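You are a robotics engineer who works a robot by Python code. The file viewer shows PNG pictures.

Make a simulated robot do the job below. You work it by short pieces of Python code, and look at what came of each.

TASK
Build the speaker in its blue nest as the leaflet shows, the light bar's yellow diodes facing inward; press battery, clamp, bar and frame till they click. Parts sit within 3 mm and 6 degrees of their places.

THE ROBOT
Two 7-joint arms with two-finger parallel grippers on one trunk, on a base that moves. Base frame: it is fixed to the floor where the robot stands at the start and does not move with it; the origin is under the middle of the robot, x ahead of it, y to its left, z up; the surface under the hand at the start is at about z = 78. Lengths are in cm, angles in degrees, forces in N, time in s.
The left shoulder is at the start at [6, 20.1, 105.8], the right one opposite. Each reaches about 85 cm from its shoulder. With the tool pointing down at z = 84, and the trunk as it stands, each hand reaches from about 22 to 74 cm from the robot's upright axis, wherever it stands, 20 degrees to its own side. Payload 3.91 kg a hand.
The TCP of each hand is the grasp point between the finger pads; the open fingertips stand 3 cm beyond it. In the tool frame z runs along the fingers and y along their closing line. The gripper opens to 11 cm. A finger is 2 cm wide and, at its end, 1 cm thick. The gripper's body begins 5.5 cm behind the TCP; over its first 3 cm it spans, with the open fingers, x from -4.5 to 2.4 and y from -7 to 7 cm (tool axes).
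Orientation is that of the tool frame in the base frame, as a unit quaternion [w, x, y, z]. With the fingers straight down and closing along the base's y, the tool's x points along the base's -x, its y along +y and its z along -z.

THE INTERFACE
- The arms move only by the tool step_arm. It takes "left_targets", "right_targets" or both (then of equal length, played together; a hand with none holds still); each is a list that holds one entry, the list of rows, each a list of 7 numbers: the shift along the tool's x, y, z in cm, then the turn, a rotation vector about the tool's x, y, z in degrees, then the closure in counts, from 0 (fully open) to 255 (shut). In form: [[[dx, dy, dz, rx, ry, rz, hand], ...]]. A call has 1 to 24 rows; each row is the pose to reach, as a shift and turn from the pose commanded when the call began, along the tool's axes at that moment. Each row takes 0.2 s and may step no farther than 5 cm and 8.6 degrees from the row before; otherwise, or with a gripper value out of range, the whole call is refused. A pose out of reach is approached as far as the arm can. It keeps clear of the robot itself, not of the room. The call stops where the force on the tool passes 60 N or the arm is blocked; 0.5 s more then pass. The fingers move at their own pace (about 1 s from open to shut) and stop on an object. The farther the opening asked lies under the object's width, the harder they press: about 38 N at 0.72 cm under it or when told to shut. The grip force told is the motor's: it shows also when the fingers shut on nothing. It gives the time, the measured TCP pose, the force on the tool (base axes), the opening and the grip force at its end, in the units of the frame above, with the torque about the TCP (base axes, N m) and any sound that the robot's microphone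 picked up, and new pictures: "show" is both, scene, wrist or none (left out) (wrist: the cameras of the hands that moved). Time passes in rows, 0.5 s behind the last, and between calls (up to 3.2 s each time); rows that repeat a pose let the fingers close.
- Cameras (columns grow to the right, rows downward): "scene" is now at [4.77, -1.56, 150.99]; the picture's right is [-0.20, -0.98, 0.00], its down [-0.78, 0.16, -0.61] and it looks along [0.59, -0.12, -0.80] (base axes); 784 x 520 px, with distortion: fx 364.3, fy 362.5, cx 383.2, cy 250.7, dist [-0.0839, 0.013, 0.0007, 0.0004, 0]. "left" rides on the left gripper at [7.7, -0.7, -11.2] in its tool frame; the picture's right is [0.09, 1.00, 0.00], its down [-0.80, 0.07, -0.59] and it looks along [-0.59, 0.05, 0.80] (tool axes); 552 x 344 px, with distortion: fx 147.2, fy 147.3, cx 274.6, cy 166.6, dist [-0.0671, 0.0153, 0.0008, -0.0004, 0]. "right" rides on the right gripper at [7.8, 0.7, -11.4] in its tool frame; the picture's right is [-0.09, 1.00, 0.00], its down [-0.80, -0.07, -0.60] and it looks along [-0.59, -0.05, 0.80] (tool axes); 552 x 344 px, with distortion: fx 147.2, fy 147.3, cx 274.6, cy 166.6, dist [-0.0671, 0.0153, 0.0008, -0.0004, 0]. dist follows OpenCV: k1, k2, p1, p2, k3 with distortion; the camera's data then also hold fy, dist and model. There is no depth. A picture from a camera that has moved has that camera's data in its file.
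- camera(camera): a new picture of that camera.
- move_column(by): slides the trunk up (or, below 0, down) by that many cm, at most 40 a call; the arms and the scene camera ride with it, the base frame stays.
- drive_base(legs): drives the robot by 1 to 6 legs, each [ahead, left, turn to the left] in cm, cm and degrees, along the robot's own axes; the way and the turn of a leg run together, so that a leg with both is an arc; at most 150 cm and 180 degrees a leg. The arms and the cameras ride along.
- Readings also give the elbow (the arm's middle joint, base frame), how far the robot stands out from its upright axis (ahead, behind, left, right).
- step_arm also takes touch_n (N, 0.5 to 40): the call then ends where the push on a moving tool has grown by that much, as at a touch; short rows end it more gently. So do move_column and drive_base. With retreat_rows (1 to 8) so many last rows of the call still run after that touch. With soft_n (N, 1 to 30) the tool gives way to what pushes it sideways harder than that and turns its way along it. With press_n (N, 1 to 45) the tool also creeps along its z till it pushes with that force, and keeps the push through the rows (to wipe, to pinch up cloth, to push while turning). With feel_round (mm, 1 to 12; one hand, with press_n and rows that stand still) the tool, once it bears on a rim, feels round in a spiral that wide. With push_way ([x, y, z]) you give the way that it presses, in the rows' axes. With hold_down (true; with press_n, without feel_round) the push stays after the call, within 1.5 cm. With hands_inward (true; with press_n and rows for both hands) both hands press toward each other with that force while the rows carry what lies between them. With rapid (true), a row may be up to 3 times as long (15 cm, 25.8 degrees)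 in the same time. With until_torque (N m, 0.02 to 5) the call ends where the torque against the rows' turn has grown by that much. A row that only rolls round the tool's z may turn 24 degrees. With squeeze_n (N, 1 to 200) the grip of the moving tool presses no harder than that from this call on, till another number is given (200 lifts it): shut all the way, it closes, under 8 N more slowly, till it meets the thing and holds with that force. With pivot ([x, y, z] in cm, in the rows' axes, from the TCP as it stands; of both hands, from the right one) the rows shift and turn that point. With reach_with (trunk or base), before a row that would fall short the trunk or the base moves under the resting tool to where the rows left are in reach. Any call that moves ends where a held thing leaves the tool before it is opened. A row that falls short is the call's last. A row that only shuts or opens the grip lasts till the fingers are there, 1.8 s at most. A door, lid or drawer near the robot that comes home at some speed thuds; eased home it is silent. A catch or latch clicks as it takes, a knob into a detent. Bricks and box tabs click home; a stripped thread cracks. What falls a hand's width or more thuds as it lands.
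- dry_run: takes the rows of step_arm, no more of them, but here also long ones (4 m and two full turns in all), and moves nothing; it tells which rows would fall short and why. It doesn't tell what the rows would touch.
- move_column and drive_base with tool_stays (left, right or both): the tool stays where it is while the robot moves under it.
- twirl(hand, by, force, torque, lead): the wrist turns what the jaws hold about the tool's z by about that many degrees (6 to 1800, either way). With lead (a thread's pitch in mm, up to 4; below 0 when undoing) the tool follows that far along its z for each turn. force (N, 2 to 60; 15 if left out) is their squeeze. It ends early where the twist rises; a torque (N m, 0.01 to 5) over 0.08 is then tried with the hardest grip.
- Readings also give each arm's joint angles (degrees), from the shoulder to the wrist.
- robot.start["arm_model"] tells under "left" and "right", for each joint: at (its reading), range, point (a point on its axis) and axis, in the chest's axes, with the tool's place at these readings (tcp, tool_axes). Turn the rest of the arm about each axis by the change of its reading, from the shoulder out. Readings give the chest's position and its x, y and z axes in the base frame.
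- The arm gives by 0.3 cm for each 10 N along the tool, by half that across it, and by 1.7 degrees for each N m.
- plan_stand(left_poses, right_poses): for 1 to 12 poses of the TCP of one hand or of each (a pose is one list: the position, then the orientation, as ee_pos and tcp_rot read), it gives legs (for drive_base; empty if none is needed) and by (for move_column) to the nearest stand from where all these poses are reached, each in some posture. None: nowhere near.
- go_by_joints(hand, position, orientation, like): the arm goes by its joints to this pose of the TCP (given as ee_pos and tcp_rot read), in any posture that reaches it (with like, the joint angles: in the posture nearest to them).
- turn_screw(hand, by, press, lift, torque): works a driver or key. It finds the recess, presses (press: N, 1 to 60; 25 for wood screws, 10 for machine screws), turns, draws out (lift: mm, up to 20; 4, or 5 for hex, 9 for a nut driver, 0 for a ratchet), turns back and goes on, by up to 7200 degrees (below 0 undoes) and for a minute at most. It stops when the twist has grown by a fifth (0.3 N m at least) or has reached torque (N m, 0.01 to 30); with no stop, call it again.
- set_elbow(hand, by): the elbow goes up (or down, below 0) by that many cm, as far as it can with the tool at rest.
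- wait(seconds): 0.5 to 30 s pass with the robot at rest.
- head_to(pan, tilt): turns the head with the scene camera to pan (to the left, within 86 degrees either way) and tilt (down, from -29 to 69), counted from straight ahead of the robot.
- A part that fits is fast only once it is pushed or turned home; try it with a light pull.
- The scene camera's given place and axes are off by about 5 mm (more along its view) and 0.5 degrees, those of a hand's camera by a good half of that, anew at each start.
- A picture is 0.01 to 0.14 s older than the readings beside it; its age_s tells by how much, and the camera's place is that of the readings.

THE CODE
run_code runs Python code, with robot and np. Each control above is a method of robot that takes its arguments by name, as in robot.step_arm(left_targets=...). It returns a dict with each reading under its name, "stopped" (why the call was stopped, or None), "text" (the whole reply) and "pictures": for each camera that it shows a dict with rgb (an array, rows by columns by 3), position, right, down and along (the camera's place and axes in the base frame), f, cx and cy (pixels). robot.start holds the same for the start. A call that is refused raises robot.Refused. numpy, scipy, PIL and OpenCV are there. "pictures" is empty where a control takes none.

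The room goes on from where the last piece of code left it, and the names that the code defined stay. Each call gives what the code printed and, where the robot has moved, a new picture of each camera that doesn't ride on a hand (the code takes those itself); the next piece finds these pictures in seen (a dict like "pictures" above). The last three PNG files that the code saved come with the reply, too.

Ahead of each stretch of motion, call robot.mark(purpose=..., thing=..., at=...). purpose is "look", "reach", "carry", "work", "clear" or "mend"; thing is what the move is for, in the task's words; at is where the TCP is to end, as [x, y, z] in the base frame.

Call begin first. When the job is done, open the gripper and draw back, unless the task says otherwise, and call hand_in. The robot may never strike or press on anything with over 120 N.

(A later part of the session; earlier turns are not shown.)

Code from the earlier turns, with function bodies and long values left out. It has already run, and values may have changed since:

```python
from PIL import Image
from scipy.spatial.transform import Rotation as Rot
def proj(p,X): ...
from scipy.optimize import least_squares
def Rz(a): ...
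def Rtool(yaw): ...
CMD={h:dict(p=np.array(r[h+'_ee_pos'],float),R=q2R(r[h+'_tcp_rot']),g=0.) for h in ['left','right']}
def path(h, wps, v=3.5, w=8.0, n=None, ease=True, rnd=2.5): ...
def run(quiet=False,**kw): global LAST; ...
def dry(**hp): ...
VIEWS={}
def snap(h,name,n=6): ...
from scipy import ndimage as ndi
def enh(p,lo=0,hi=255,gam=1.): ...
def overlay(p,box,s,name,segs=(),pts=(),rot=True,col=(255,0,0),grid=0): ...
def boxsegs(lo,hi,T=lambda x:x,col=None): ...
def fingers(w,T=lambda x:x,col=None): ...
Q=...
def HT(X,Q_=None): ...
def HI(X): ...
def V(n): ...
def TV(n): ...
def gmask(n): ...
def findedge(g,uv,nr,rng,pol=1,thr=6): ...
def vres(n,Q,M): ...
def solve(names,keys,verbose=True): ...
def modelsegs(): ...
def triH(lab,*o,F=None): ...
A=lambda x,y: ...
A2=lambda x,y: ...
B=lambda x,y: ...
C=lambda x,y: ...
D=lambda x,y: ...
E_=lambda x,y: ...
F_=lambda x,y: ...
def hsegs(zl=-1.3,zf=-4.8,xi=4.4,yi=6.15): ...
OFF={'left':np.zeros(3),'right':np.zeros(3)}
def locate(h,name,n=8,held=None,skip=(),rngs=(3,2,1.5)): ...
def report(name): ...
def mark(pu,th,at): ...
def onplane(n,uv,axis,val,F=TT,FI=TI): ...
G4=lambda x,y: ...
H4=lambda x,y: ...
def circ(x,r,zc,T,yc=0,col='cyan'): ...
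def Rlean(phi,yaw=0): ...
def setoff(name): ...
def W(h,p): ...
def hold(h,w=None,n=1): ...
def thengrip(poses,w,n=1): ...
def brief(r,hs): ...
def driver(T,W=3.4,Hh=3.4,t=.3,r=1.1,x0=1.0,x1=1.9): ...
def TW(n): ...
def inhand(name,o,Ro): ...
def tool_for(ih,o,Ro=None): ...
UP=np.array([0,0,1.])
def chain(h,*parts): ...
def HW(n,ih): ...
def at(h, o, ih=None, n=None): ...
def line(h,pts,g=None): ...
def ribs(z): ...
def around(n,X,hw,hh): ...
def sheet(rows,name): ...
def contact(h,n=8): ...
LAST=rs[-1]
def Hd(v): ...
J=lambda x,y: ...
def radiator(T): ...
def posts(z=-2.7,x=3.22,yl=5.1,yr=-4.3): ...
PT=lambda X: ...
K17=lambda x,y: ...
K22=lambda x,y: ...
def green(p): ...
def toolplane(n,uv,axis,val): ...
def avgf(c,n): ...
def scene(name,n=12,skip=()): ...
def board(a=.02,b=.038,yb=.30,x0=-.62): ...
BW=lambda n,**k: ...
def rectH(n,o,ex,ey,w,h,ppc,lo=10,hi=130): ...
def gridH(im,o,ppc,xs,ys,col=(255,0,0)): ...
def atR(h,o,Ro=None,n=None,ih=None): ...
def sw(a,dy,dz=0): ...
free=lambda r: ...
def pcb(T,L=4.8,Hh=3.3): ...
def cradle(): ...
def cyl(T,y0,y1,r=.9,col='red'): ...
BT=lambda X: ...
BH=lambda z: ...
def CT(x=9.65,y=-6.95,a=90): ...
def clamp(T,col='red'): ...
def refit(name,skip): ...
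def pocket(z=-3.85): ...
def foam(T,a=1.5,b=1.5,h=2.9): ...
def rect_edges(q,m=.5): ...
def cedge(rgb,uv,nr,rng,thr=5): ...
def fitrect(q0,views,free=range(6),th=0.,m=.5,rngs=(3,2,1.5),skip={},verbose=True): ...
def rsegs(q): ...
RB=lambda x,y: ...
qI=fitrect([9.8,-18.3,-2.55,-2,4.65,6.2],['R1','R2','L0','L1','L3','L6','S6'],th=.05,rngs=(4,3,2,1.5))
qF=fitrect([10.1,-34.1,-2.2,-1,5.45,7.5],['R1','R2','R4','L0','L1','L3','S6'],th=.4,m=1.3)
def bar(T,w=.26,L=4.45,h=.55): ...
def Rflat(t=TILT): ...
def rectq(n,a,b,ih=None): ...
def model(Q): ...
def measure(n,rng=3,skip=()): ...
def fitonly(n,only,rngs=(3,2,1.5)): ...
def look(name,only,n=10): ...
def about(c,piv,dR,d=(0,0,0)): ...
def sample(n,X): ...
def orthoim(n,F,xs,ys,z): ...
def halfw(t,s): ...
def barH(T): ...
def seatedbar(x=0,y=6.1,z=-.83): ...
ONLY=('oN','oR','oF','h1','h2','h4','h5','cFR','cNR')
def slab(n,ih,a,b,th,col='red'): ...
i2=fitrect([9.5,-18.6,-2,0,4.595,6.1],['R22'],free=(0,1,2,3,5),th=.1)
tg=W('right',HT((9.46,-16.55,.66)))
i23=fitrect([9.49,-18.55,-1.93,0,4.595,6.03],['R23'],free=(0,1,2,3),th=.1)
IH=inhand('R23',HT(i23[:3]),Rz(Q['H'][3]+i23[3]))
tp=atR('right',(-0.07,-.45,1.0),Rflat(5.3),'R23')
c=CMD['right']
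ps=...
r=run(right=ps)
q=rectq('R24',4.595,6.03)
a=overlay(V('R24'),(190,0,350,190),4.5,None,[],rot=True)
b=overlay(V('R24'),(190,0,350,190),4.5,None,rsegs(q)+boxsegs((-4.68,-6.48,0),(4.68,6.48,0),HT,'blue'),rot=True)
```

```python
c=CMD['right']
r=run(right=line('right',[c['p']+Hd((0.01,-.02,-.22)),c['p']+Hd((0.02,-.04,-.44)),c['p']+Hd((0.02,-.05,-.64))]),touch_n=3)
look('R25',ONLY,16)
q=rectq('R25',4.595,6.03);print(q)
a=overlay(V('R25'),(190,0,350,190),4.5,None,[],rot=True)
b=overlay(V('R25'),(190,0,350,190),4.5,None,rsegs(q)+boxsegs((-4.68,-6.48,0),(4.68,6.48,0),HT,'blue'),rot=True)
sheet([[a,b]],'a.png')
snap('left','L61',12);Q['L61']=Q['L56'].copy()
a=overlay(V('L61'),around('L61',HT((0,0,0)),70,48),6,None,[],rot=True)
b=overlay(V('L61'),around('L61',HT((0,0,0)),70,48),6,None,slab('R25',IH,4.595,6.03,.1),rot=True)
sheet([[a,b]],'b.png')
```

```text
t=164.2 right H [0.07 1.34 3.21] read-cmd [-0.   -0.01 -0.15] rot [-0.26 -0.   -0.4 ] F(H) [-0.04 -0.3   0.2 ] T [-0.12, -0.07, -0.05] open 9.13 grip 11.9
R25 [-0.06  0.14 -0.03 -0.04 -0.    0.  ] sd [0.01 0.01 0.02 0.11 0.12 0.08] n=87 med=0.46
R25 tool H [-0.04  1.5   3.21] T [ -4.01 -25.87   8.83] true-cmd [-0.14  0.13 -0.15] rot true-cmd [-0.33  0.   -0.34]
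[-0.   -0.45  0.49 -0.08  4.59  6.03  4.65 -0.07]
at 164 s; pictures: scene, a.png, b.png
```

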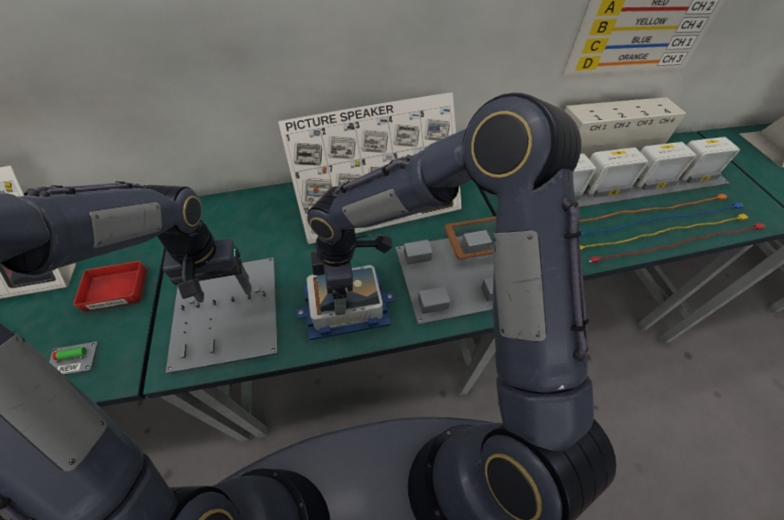

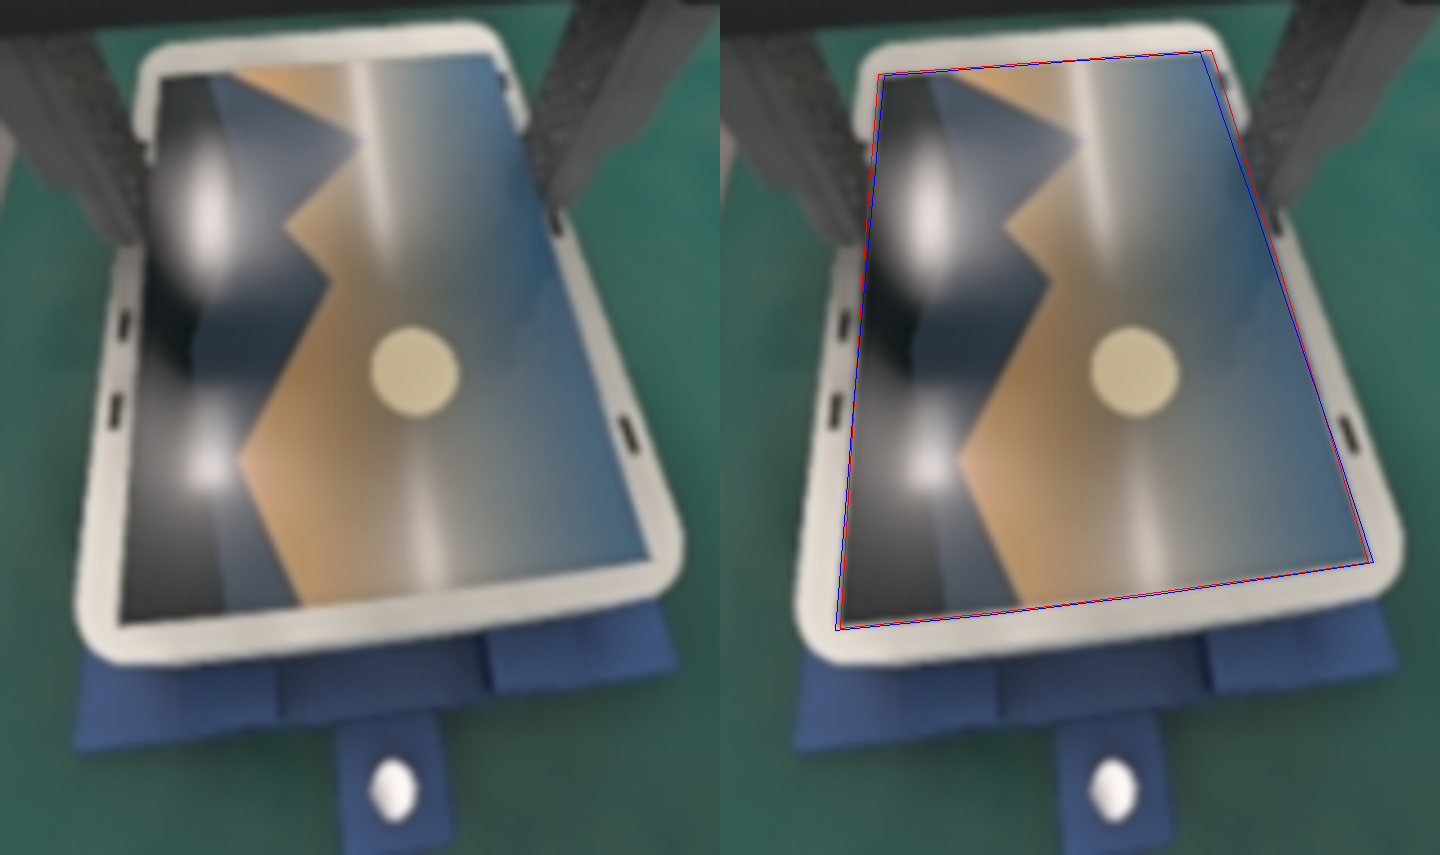

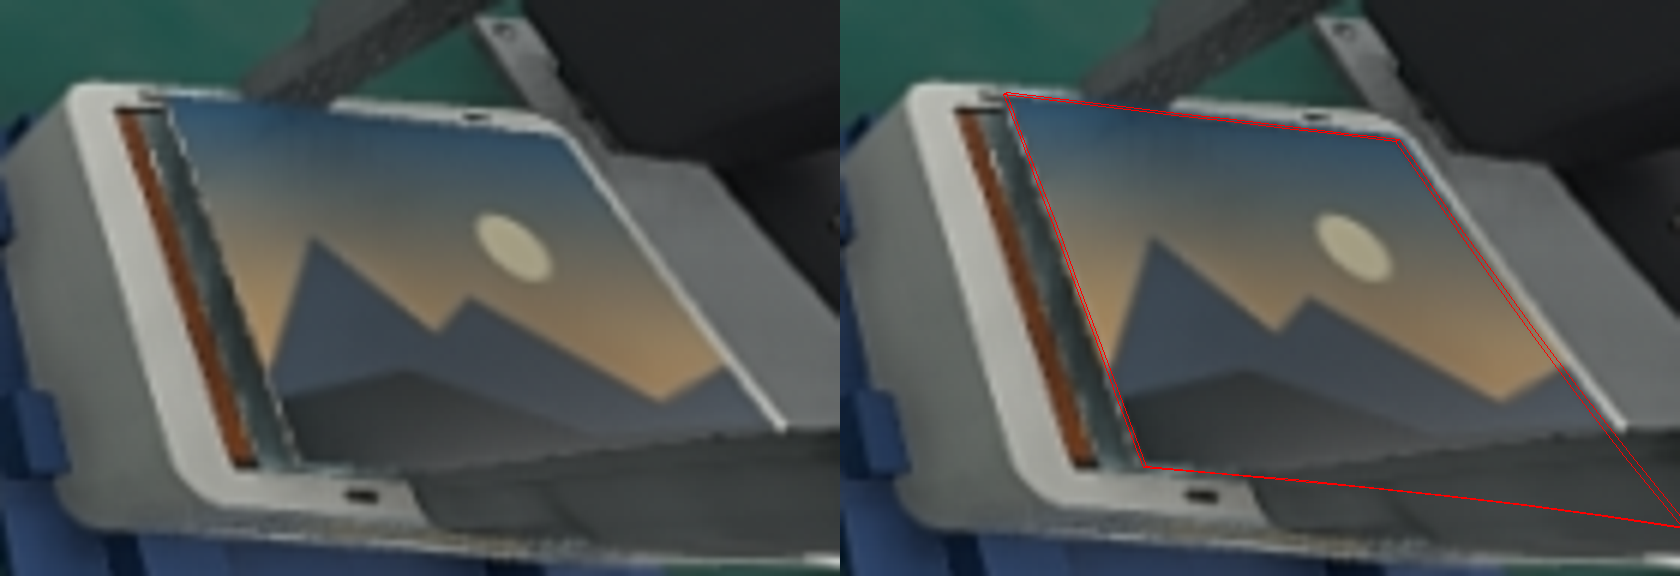

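```python
def cardsample(n,ih,P): return sample(n,HW(n,ih)(P))
gx,gy=np.meshgrid(np.arange(-4.1,4.11,.06),np.arange(-5.5,5.5,.06),indexing='ij');P=np.c_[gx.ravel(),gy.ravel(),0*gx.ravel()]
def feat(I): 
    s=(I[:,0]-I[:,2]).reshape(gx.shape);s=s-ndi.gaussian_filter(s,6);return (s/s.std()).ravel()
ref=feat(cardsample('R24',IH,P))
def ihmod(x): return (IH[0]+IH[1]@x[:3],IH[1]@Rot.from_rotvec(np.radians(x[3:])).as_matrix())
def sample(n,X):
    p=V(n);uv=proj(p,X.reshape(-1,3))
    if 'spl' not in VIEWS[n]: VIEWS[n]['spl']=[ndi.spline_filter(p['rgb'][...,k].astype(float)) for k in range(3)]
    return np.stack([ndi.map_coordinates(s,[uv[:,1],uv[:,0]],order=3,mode='nearest',prefilter=False) for s in VIEWS[n]['spl']],-1).reshape(X.shape)
for n in ['R23','R25']:
    s=least_squares(lambda x:feat(cardsample(n,ihmod(x),P))-ref,np.zeros(6),diff_step=None,x_scale=[.1,.1,.1,1,1,1],loss='soft_l1',f_scale=.3,max_nfev=15)
    print(n,np.round(s.x,3).tolist(),rectq(n,4.595,6.03,ihmod(s.x)),HI(HW(n,ihmod(s.x))((0,-6.03,0))))
ih25=ihmod(s.x)
r=LAST;print(r['right_wrist_force'],r['right_wrist_torque'])
bx=around('L61',HT((2,-6.4,0)),22,22)
sheet([[overlay(enh(V(n),0,180,.8),bx,16,None,[],rot=True) for n in ['L60','L61']]],'a.png')
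```

```text
R23 [-0.004, -0.003, 0.005, 0.125, 0.703, 0.041] [  9.45 -18.58  -1.97   0.18   4.59   6.03   0.13   0.7 ] [  9.47 -24.61  -1.98]
R25 [0.0, -0.0, 0.058, -1.271, 0.396, 0.066] [-0.   -0.45  0.54 -0.01  4.59  6.03  3.38  0.32] [-0.   -6.47  0.19]
[0.0, -0.3, 0.2] [-0.12, -0.07, -0.05]
at 164 s; pictures: a.png
```

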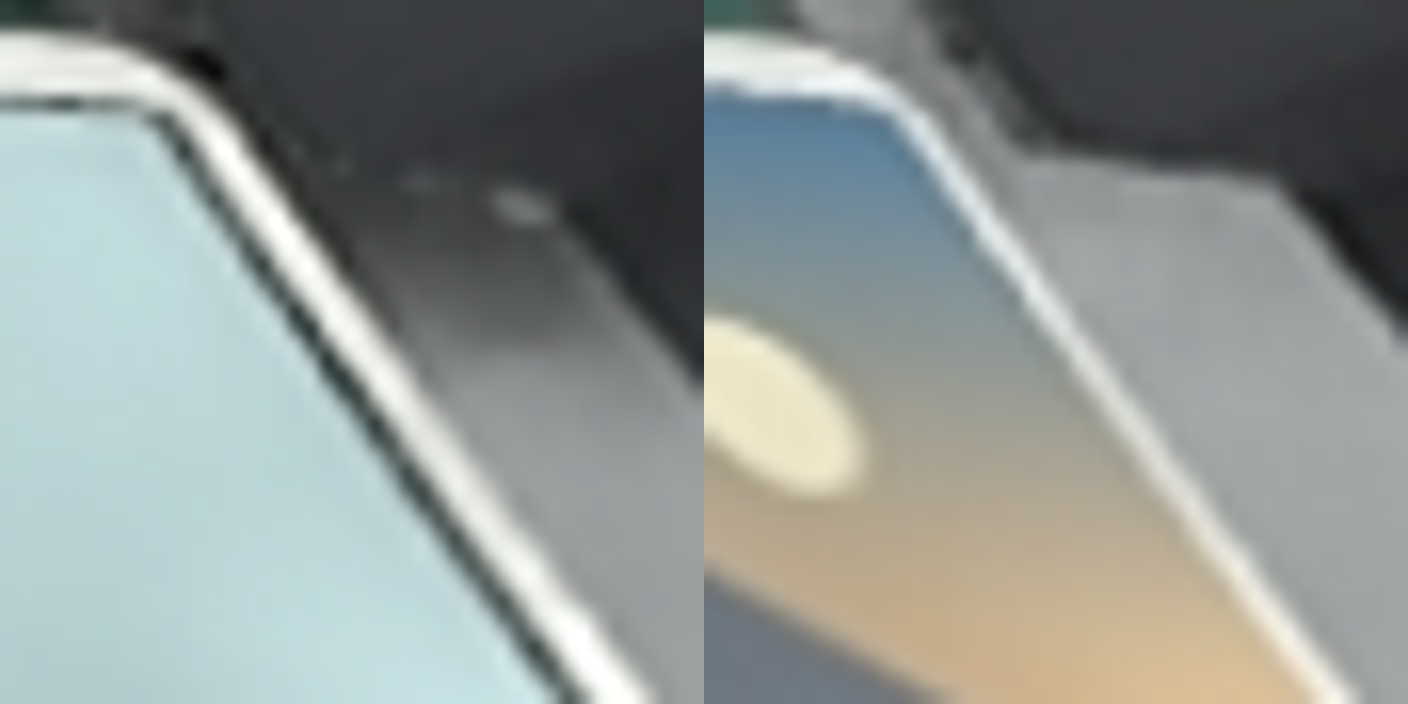

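```python
c=CMD['right']
r=run(right=line('right',[c['p']+Hd((-.01,.09,-.04))]))
look('R26',ONLY,16)
def cardpose(n):
    s=least_squares(lambda x:np.r_[feat(cardsample(n,ihmod(x),P))-ref,x[4]*20],np.zeros(6),x_scale=[.1,.1,.1,1,1,1],loss='soft_l1',f_scale=.3,max_nfev=20);ih=ihmod(s.x)
    print(n,np.round(s.x,3).tolist(),rectq(n,4.595,6.03,ih),HI(HW(n,ih)((0,-6.03,0))));return ih
ih26=cardpose('R26');q=rectq('R26',4.595,6.03,ih26)
a=overlay(V('R26'),(190,0,350,190),4.5,None,[],rot=True)
b=overlay(V('R26'),(190,0,350,190),4.5,None,rsegs(q)+boxsegs((-4.68,-6.48,0),(4.68,6.48,0),HT,'blue'),rot=True)
sheet([[a,b]],'a.png')
snap('left','L62',12);Q['L62']=Q['L56'].copy()
sheet([[overlay(enh(V(n),0,180,.8),bx,12,None,[],rot=True) for n in ['L60','L61','L62']]],'b.png')
```

```text
t=164.6 right H [0.14 1.64 3.38] read-cmd [0.05 0.2  0.06] rot [ 0.06  0.01 -0.32] F(H) [-0.79 -0.71  2.5 ] T [-0.01, -0.1, -0.03] open 9.13 grip 11.0
R26 [-0.11 -0.01 -0.11 -0.04  0.   -0.  ] sd [0.01 0.01 0.02 0.11 0.12 0.07] n=86 med=0.33
R26 tool H [-0.02  1.63  3.19] T [ -3.98 -25.74   8.82] true-cmd [-0.11  0.17 -0.12] rot true-cmd [-0.05 -0.   -0.36]
R26 [-0.001, 0.003, 0.062, -1.304, 0.005, 0.049] [ 0.02 -0.31  0.52 -0.06  4.59  6.03  3.63 -0.11] [ 0.02 -6.33  0.14]
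at 165 s; pictures: scene, a.png, b.png
```

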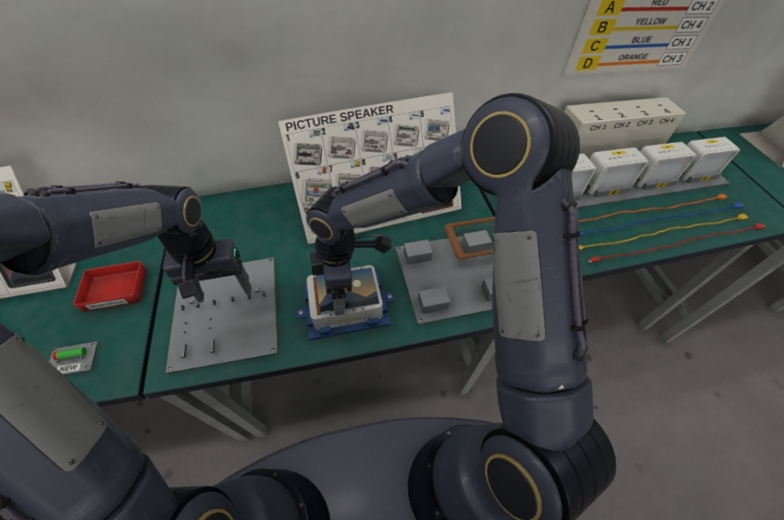

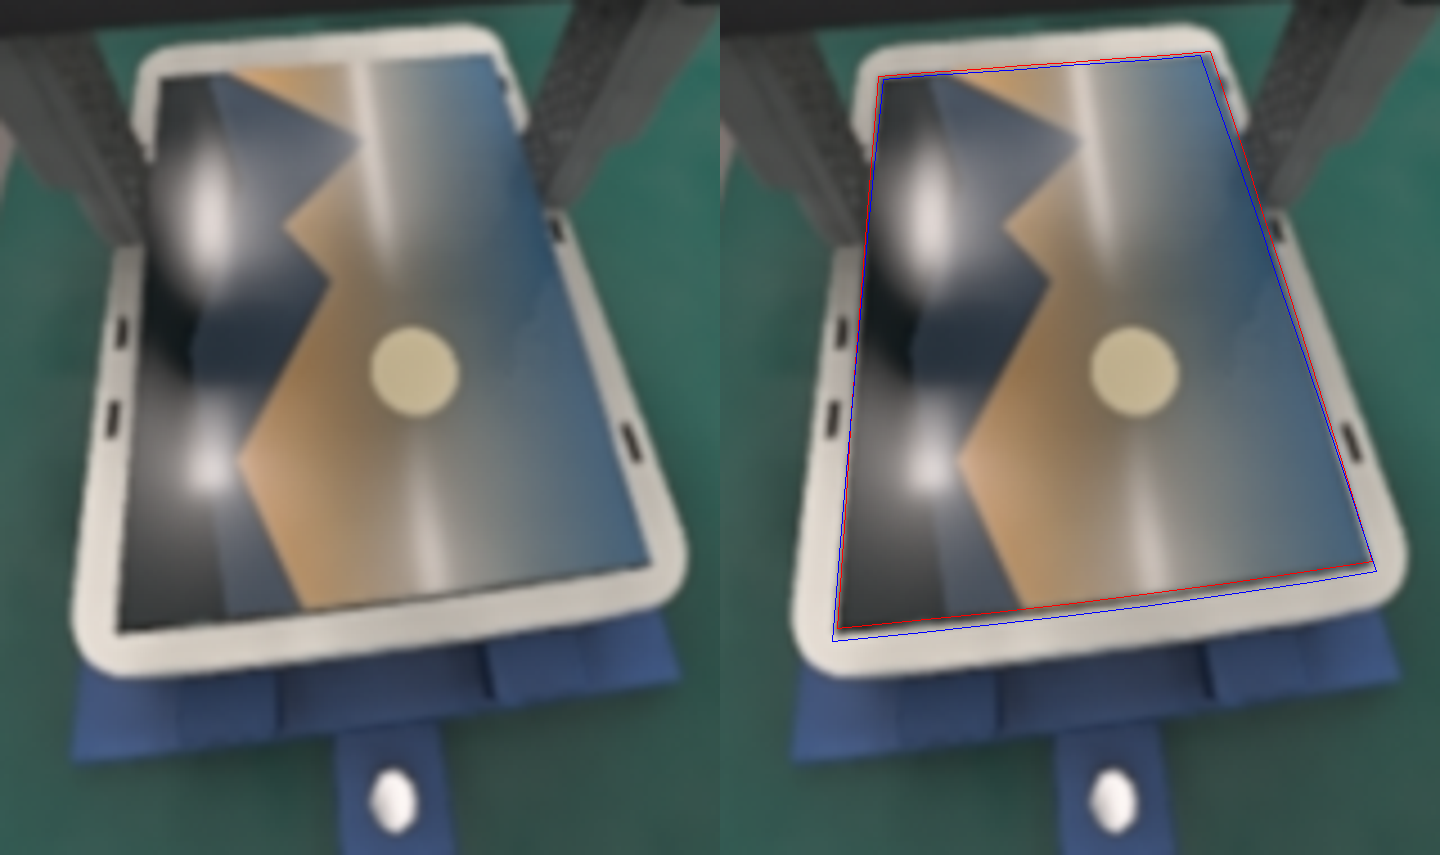

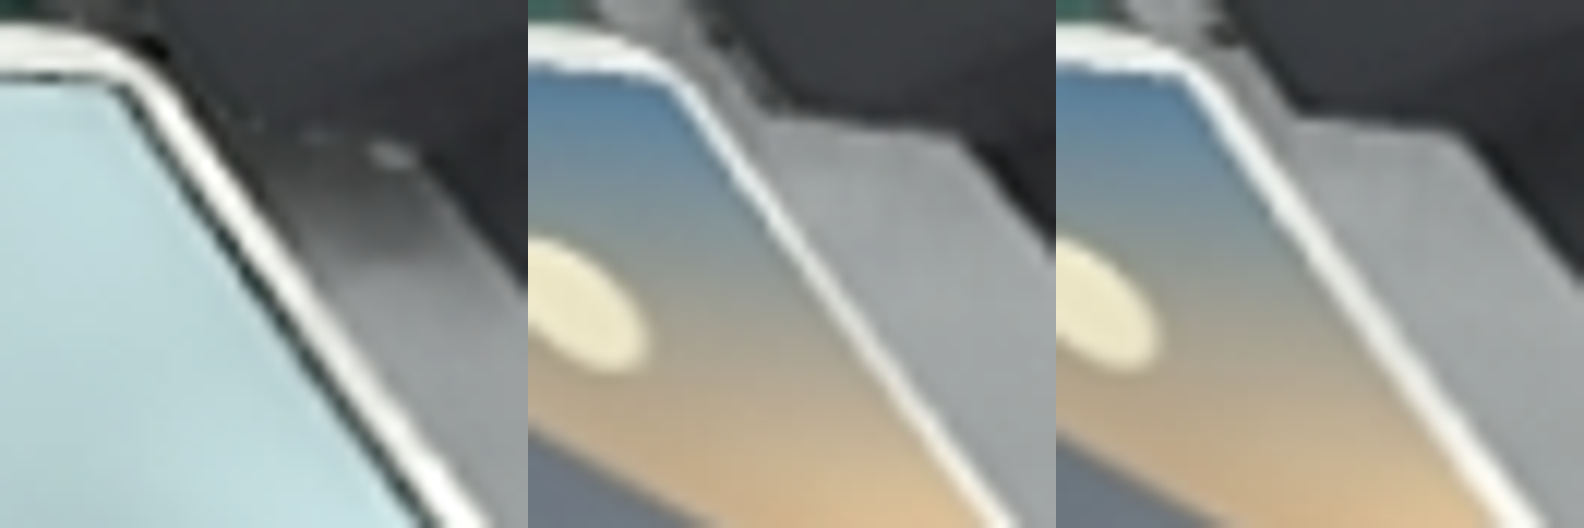

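```python
mark('clear','picture',CMD['right']['p'])
r=run(right=hold('right',10.6,1))
look('R27',ONLY,16)
qs=[0,-.35,-.12,0,4.595,6.03]
a=overlay(V('R27'),(190,0,350,190),4.5,None,[],rot=True)
b=overlay(V('R27'),(190,0,350,190),4.5,None,rsegs(qs),rot=True)
sheet([[a,b]],'a.png')
def cardfit(n,q):
    def X(x): return HT(P@Rot.from_rotvec(np.radians(x[3:])).as_matrix().T+x[:3])
    s=least_squares(lambda x:feat(sample(n,X(x)))-ref,np.r_[q[:3],0,0,0],x_scale=[.1,.1,.1,1,1,1],loss='soft_l1',f_scale=.3,max_nfev=25);print(n,s.x);return s.x
cardfit('R27',qs)
snap('left','L63',12);Q['L63']=Q['L56'].copy()
a=overlay(V('L63'),around('L63',HT((0,0,0)),80,48),6,None,[],rot=True)
scene('S14',12)
b=overlay(V('S14'),(300,255,390,330),8,None,[],rot=False)
sheet([[a,b]],'b.png')
```

```text
t=165.4 right H [0.09 1.6  3.37] read-cmd [-0.    0.16  0.05] rot [ 0.06  0.01 -0.32] F(H) [-0.91  0.01  2.4 ] T [-0.01, -0.05, 0.01] open 10.61 grip 0.1
  !! None ['left_mean force: [-0.14, -0.09, 0.01]', 'right_mean force: [-0.75, -0.59, 1.97]']
R27 [-0.11  0.   -0.12 -0.05  0.01  0.02] sd [0.01 0.01 0.02 0.11 0.12 0.06] n=93 med=0.39
R27 tool H [-0.07  1.61  3.18] T [ -4.04 -25.76   8.8 ] true-cmd [-0.16  0.14 -0.13] rot true-cmd [-0.06  0.01 -0.35]
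R27 [ 0.01 -0.29 -0.03 -0.31  1.32  0.27]
S14 [-0.02  0.06 -0.08  0.03  0.02 -0.06] sd [0.07 0.07 0.06 0.05 0.06 0.05] n=241 med=0.23
at 165 s; pictures: scene, a.png, b.png
```

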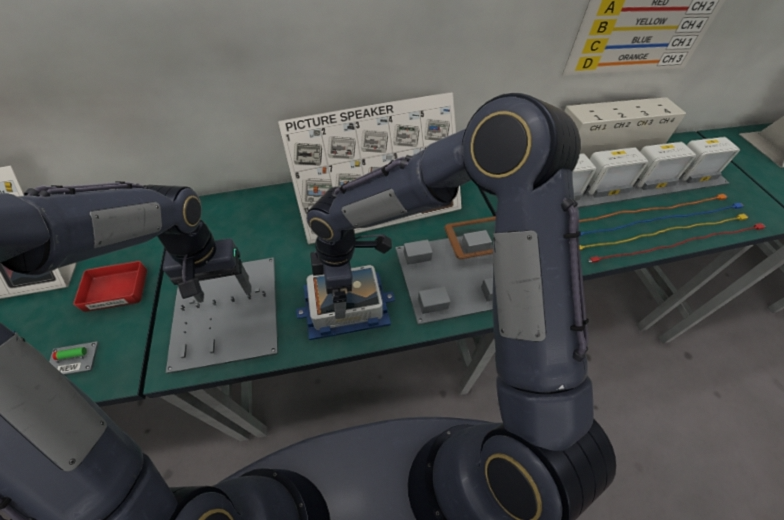

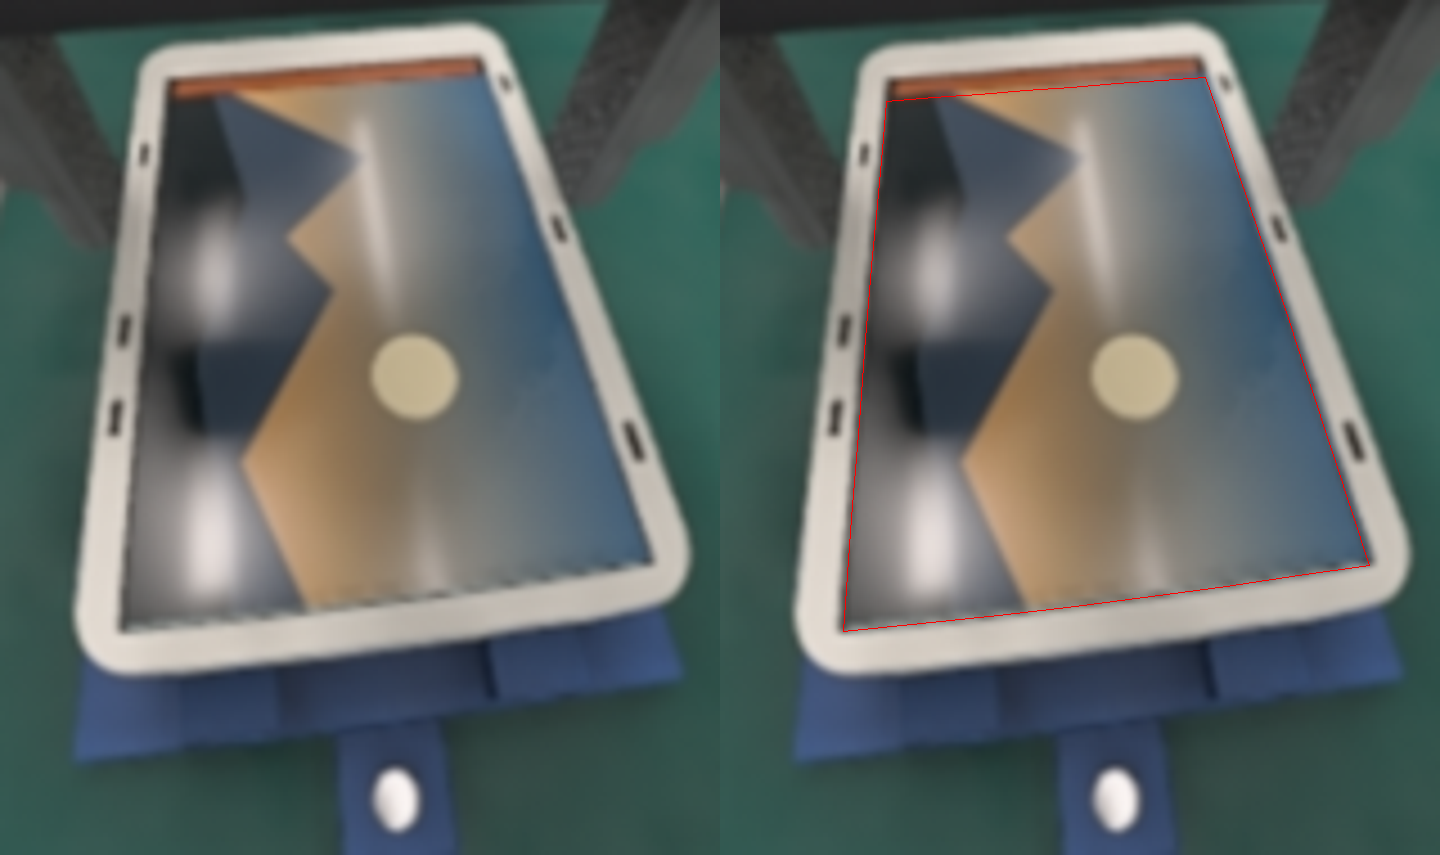

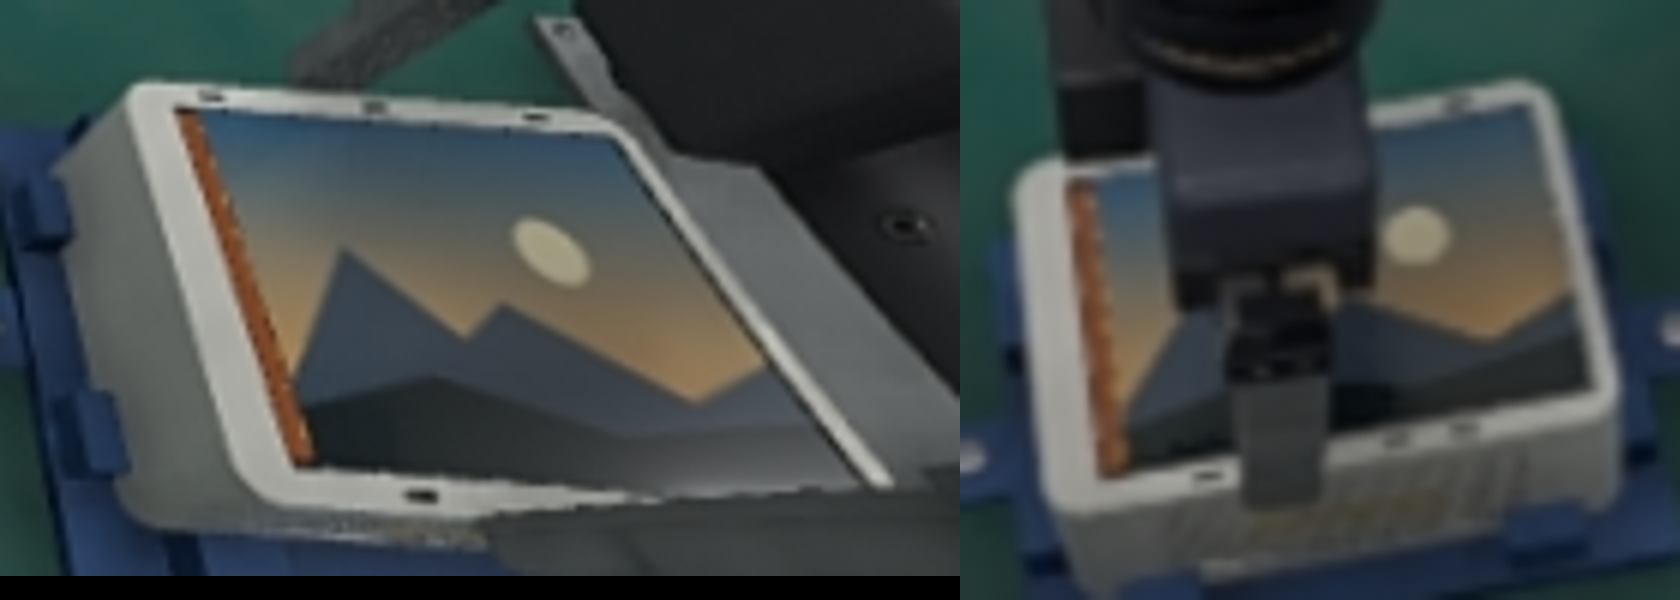

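```python
xo=np.arange(-6,6,.02);yo=np.arange(-7.6,8.4,.02)
def oimg(n,z=0,g=1.): 
    I=orthoim(n,HT,xo,yo,z);return Image.fromarray((np.clip(I[::-1,::-1]*g/255,0,1)**.6*255).astype(np.uint8))
sheet([[oimg('R21'),oimg('R27')],[oimg('L60',g=1.4),oimg('L63',g=1.4)]],'a.png')
for n in ['R21','R27']:
    I=orthoim(n,HT,xo,yo,0)[...,0]
    o=[]
    for y in (-5.8,-3.7,-2,1.5,4.5,5.4):
        s=I[:,abs(yo-y)<.15].mean(1);d=np.gradient(s)
        o.append((y,round(xo[np.argmin(np.where(abs(xo+4.6)<.25,d,0))],2),round(xo[np.argmax(np.where(abs(xo-4.6)<.25,d,0))],2)))
    print(n,[tuple(map(float,k)) for k in o])
a=overlay(V('R14'),around('R14',HT(qF[:3]),80,80),5,None,rsegs(qF),rot=True)
b=overlay(V('R15'),around('R15',HT(qF[:3]),100,100),4,None,[],rot=True)
sheet([[a,b]],'b.png')
overlay(V('S11'),(300,170,465,245),9,'c.png',[],rot=False)
```

```text
R21 [(-5.8, -4.66, 4.66), (-3.7, -4.66, 4.68), (-2.0, -4.68, 4.68), (1.5, -4.7, 4.7), (4.5, -4.72, 4.68), (5.4, -4.68, 4.66)]
R27 [(-5.8, -4.66, 4.66), (-3.7, -4.66, 4.66), (-2.0, -4.66, 4.66), (1.5, -4.66, 4.66), (4.5, -4.62, 4.66), (5.4, -4.62, 4.62)]
at 165 s; pictures: a.png, b.png, c.png
```

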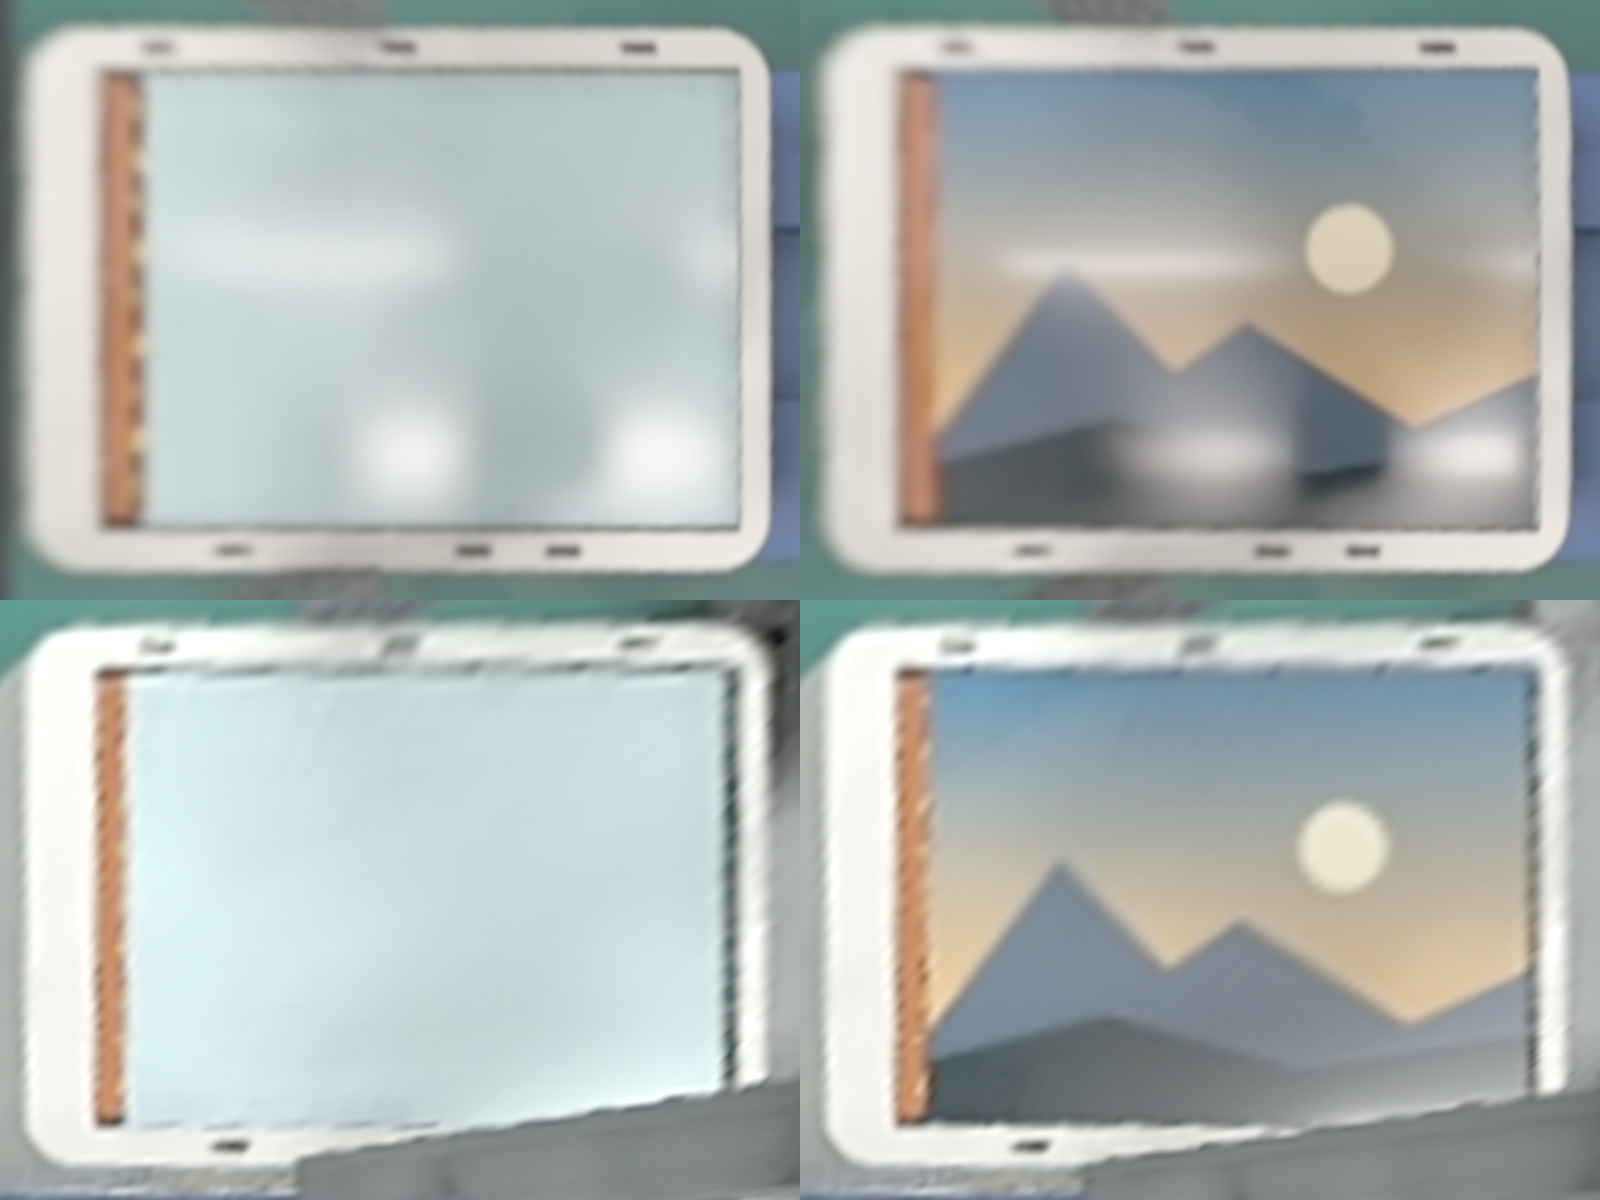

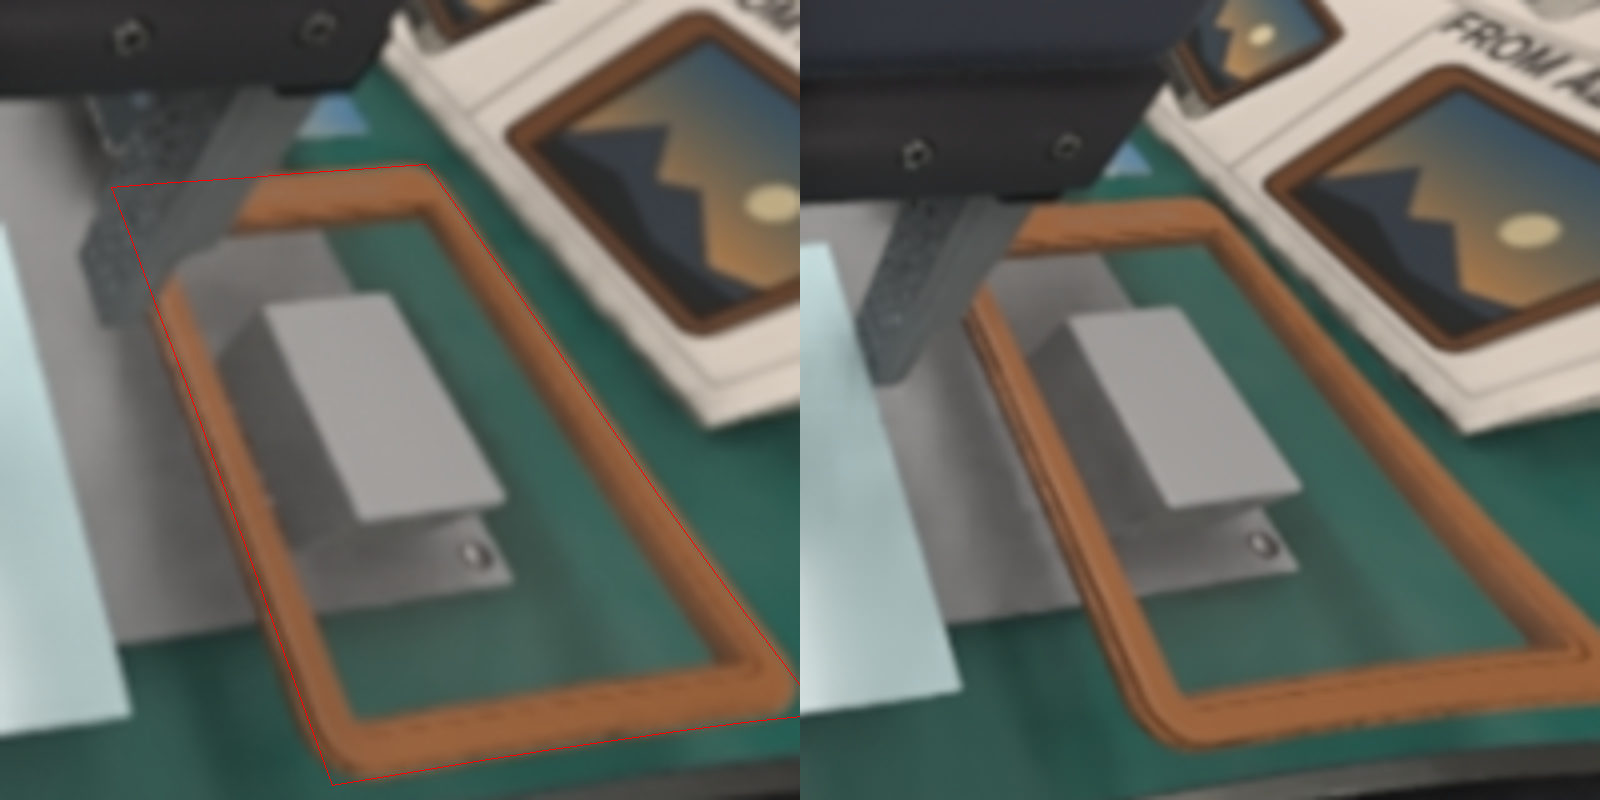

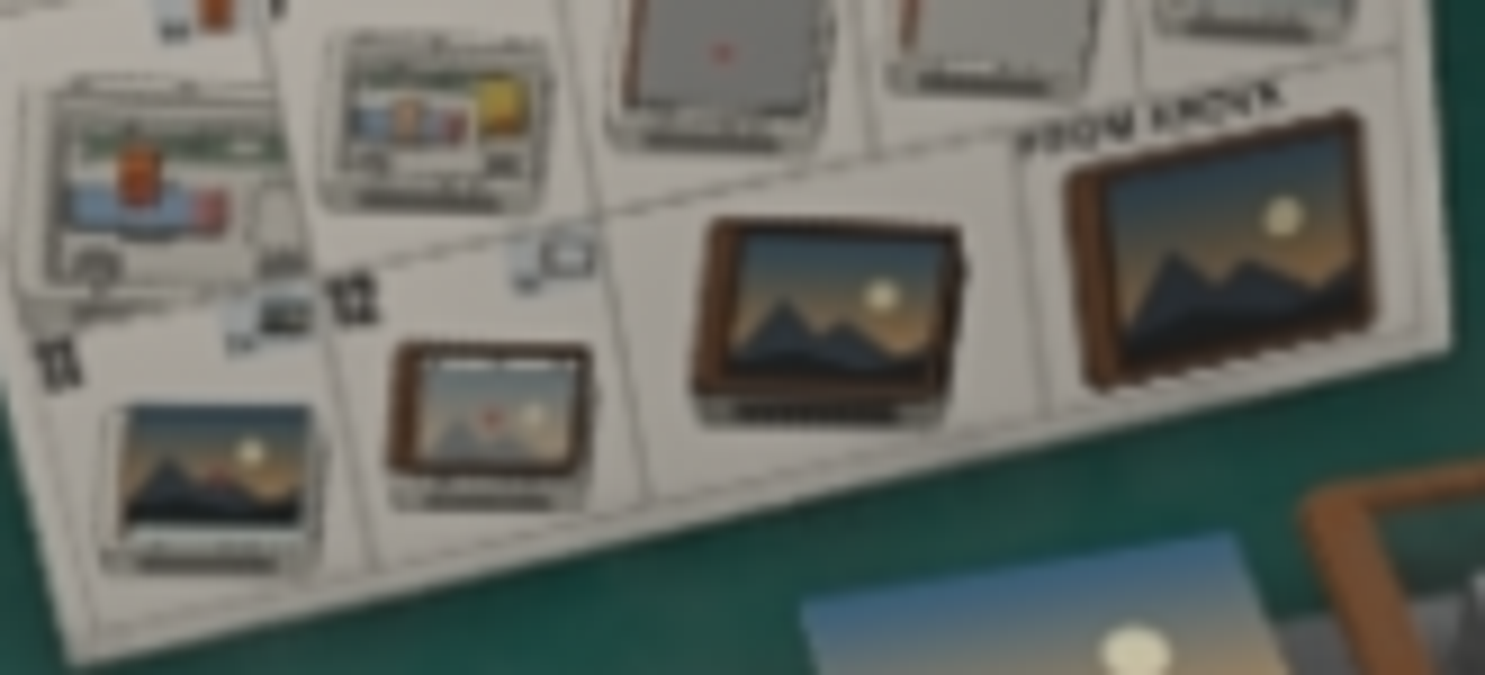

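```python
OFF['right']=np.array([-.12,-.05,-.15])
c=CMD['right']
tg=W('right',HT((9.44,-33.85,2.5)))
ps=chain('right',([(c['p']+UP*2.6,None,11),(W('right',HT((9.2,-31.5,5.6))),Rtool(90+.1),11),(tg+UP*.6,None,11)],dict(v=3.8)),([(tg,None,None)],dict(n=1)))
dry(right=ps)
mark('reach','frame',tg-UP*1.3)
r=run(right=ps)
snap('right','R28',16);Q['R28']=np.zeros(6);report('R28')
f1=fitrect([9.49,-33.9,-1.5,0,5.36,7.36],['R28'],free=(0,1,3,4,5),th=.5,m=1.3)
f2=fitrect([9.49,-33.9,-1.5,0,5.38,7.39],['R28'],free=(0,1,2,3,5),th=.5,m=1.3)
f3=fitrect([9.49,-33.9,-1.5,0,5.38,7.39],['R28','R14','R15','R22','R23','R4'],th=.5,m=1.3)
a=overlay(V('R28'),(170,10,380,195),4,None,[],rot=True)
b=overlay(V('R28'),(170,10,380,195),4,None,rsegs(f1)+fingers(r['right_opening'],TW('R28'),'cyan'),rot=True)
sheet([[a,b]],'a.png')
scene('S15',12)
overlay(V('S15'),(295,200,540,340),6,'b.png',[],rot=False)
```

```text
every row is in reach
t=169.0 right H [  9.49 -33.94   2.39] read-cmd [-0.06 -0.13 -0.26] rot [ 0.39  0.27 -0.23] F(H) [-0.45 -0.35 -0.4 ] T [0.0, -0.02, -0.02] open 11.01 grip 0.1
R28 tool H [  9.4  -33.87   2.34] T [  5.45 -61.24   7.97] true-cmd [-0.16 -0.08 -0.31] rot true-cmd [ 0.39  0.31 -0.21]
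[  9.46 -33.53  -1.5    0.08   5.32   7.79] R28F:0.0(15) R28N:0.0(16) R28R:0.0(22)
[  9.47 -33.33  -1.68   0.06   5.38   7.99] R28F:0.0(16) R28N:0.0(15) R28R:0.0(22)
[  9.46 -33.86  -1.39   0.03   5.28   7.38] R28F:-0.1(17) R28N:0.1(17) R28R:1.0(24) R14F:-0.0(24) R14N:-0.1(16) R14L:-1.1(5) R14R:0.1(24) R15F:0.1(24) R15N:1.4(16) R15R:-1.3(24) R22L:-0.1(22) R23L:0.2(24) R4F:0.0(24) R4N:-0.1(24) R4L:-0.8(24) R4R:-0.0(24)
S15 [-0.02  0.06 -0.09  0.03  0.03 -0.05] sd [0.07 0.07 0.06 0.05 0.05 0.05] n=269 med=0.23
at 169 s; pictures: scene, a.png, b.png
```

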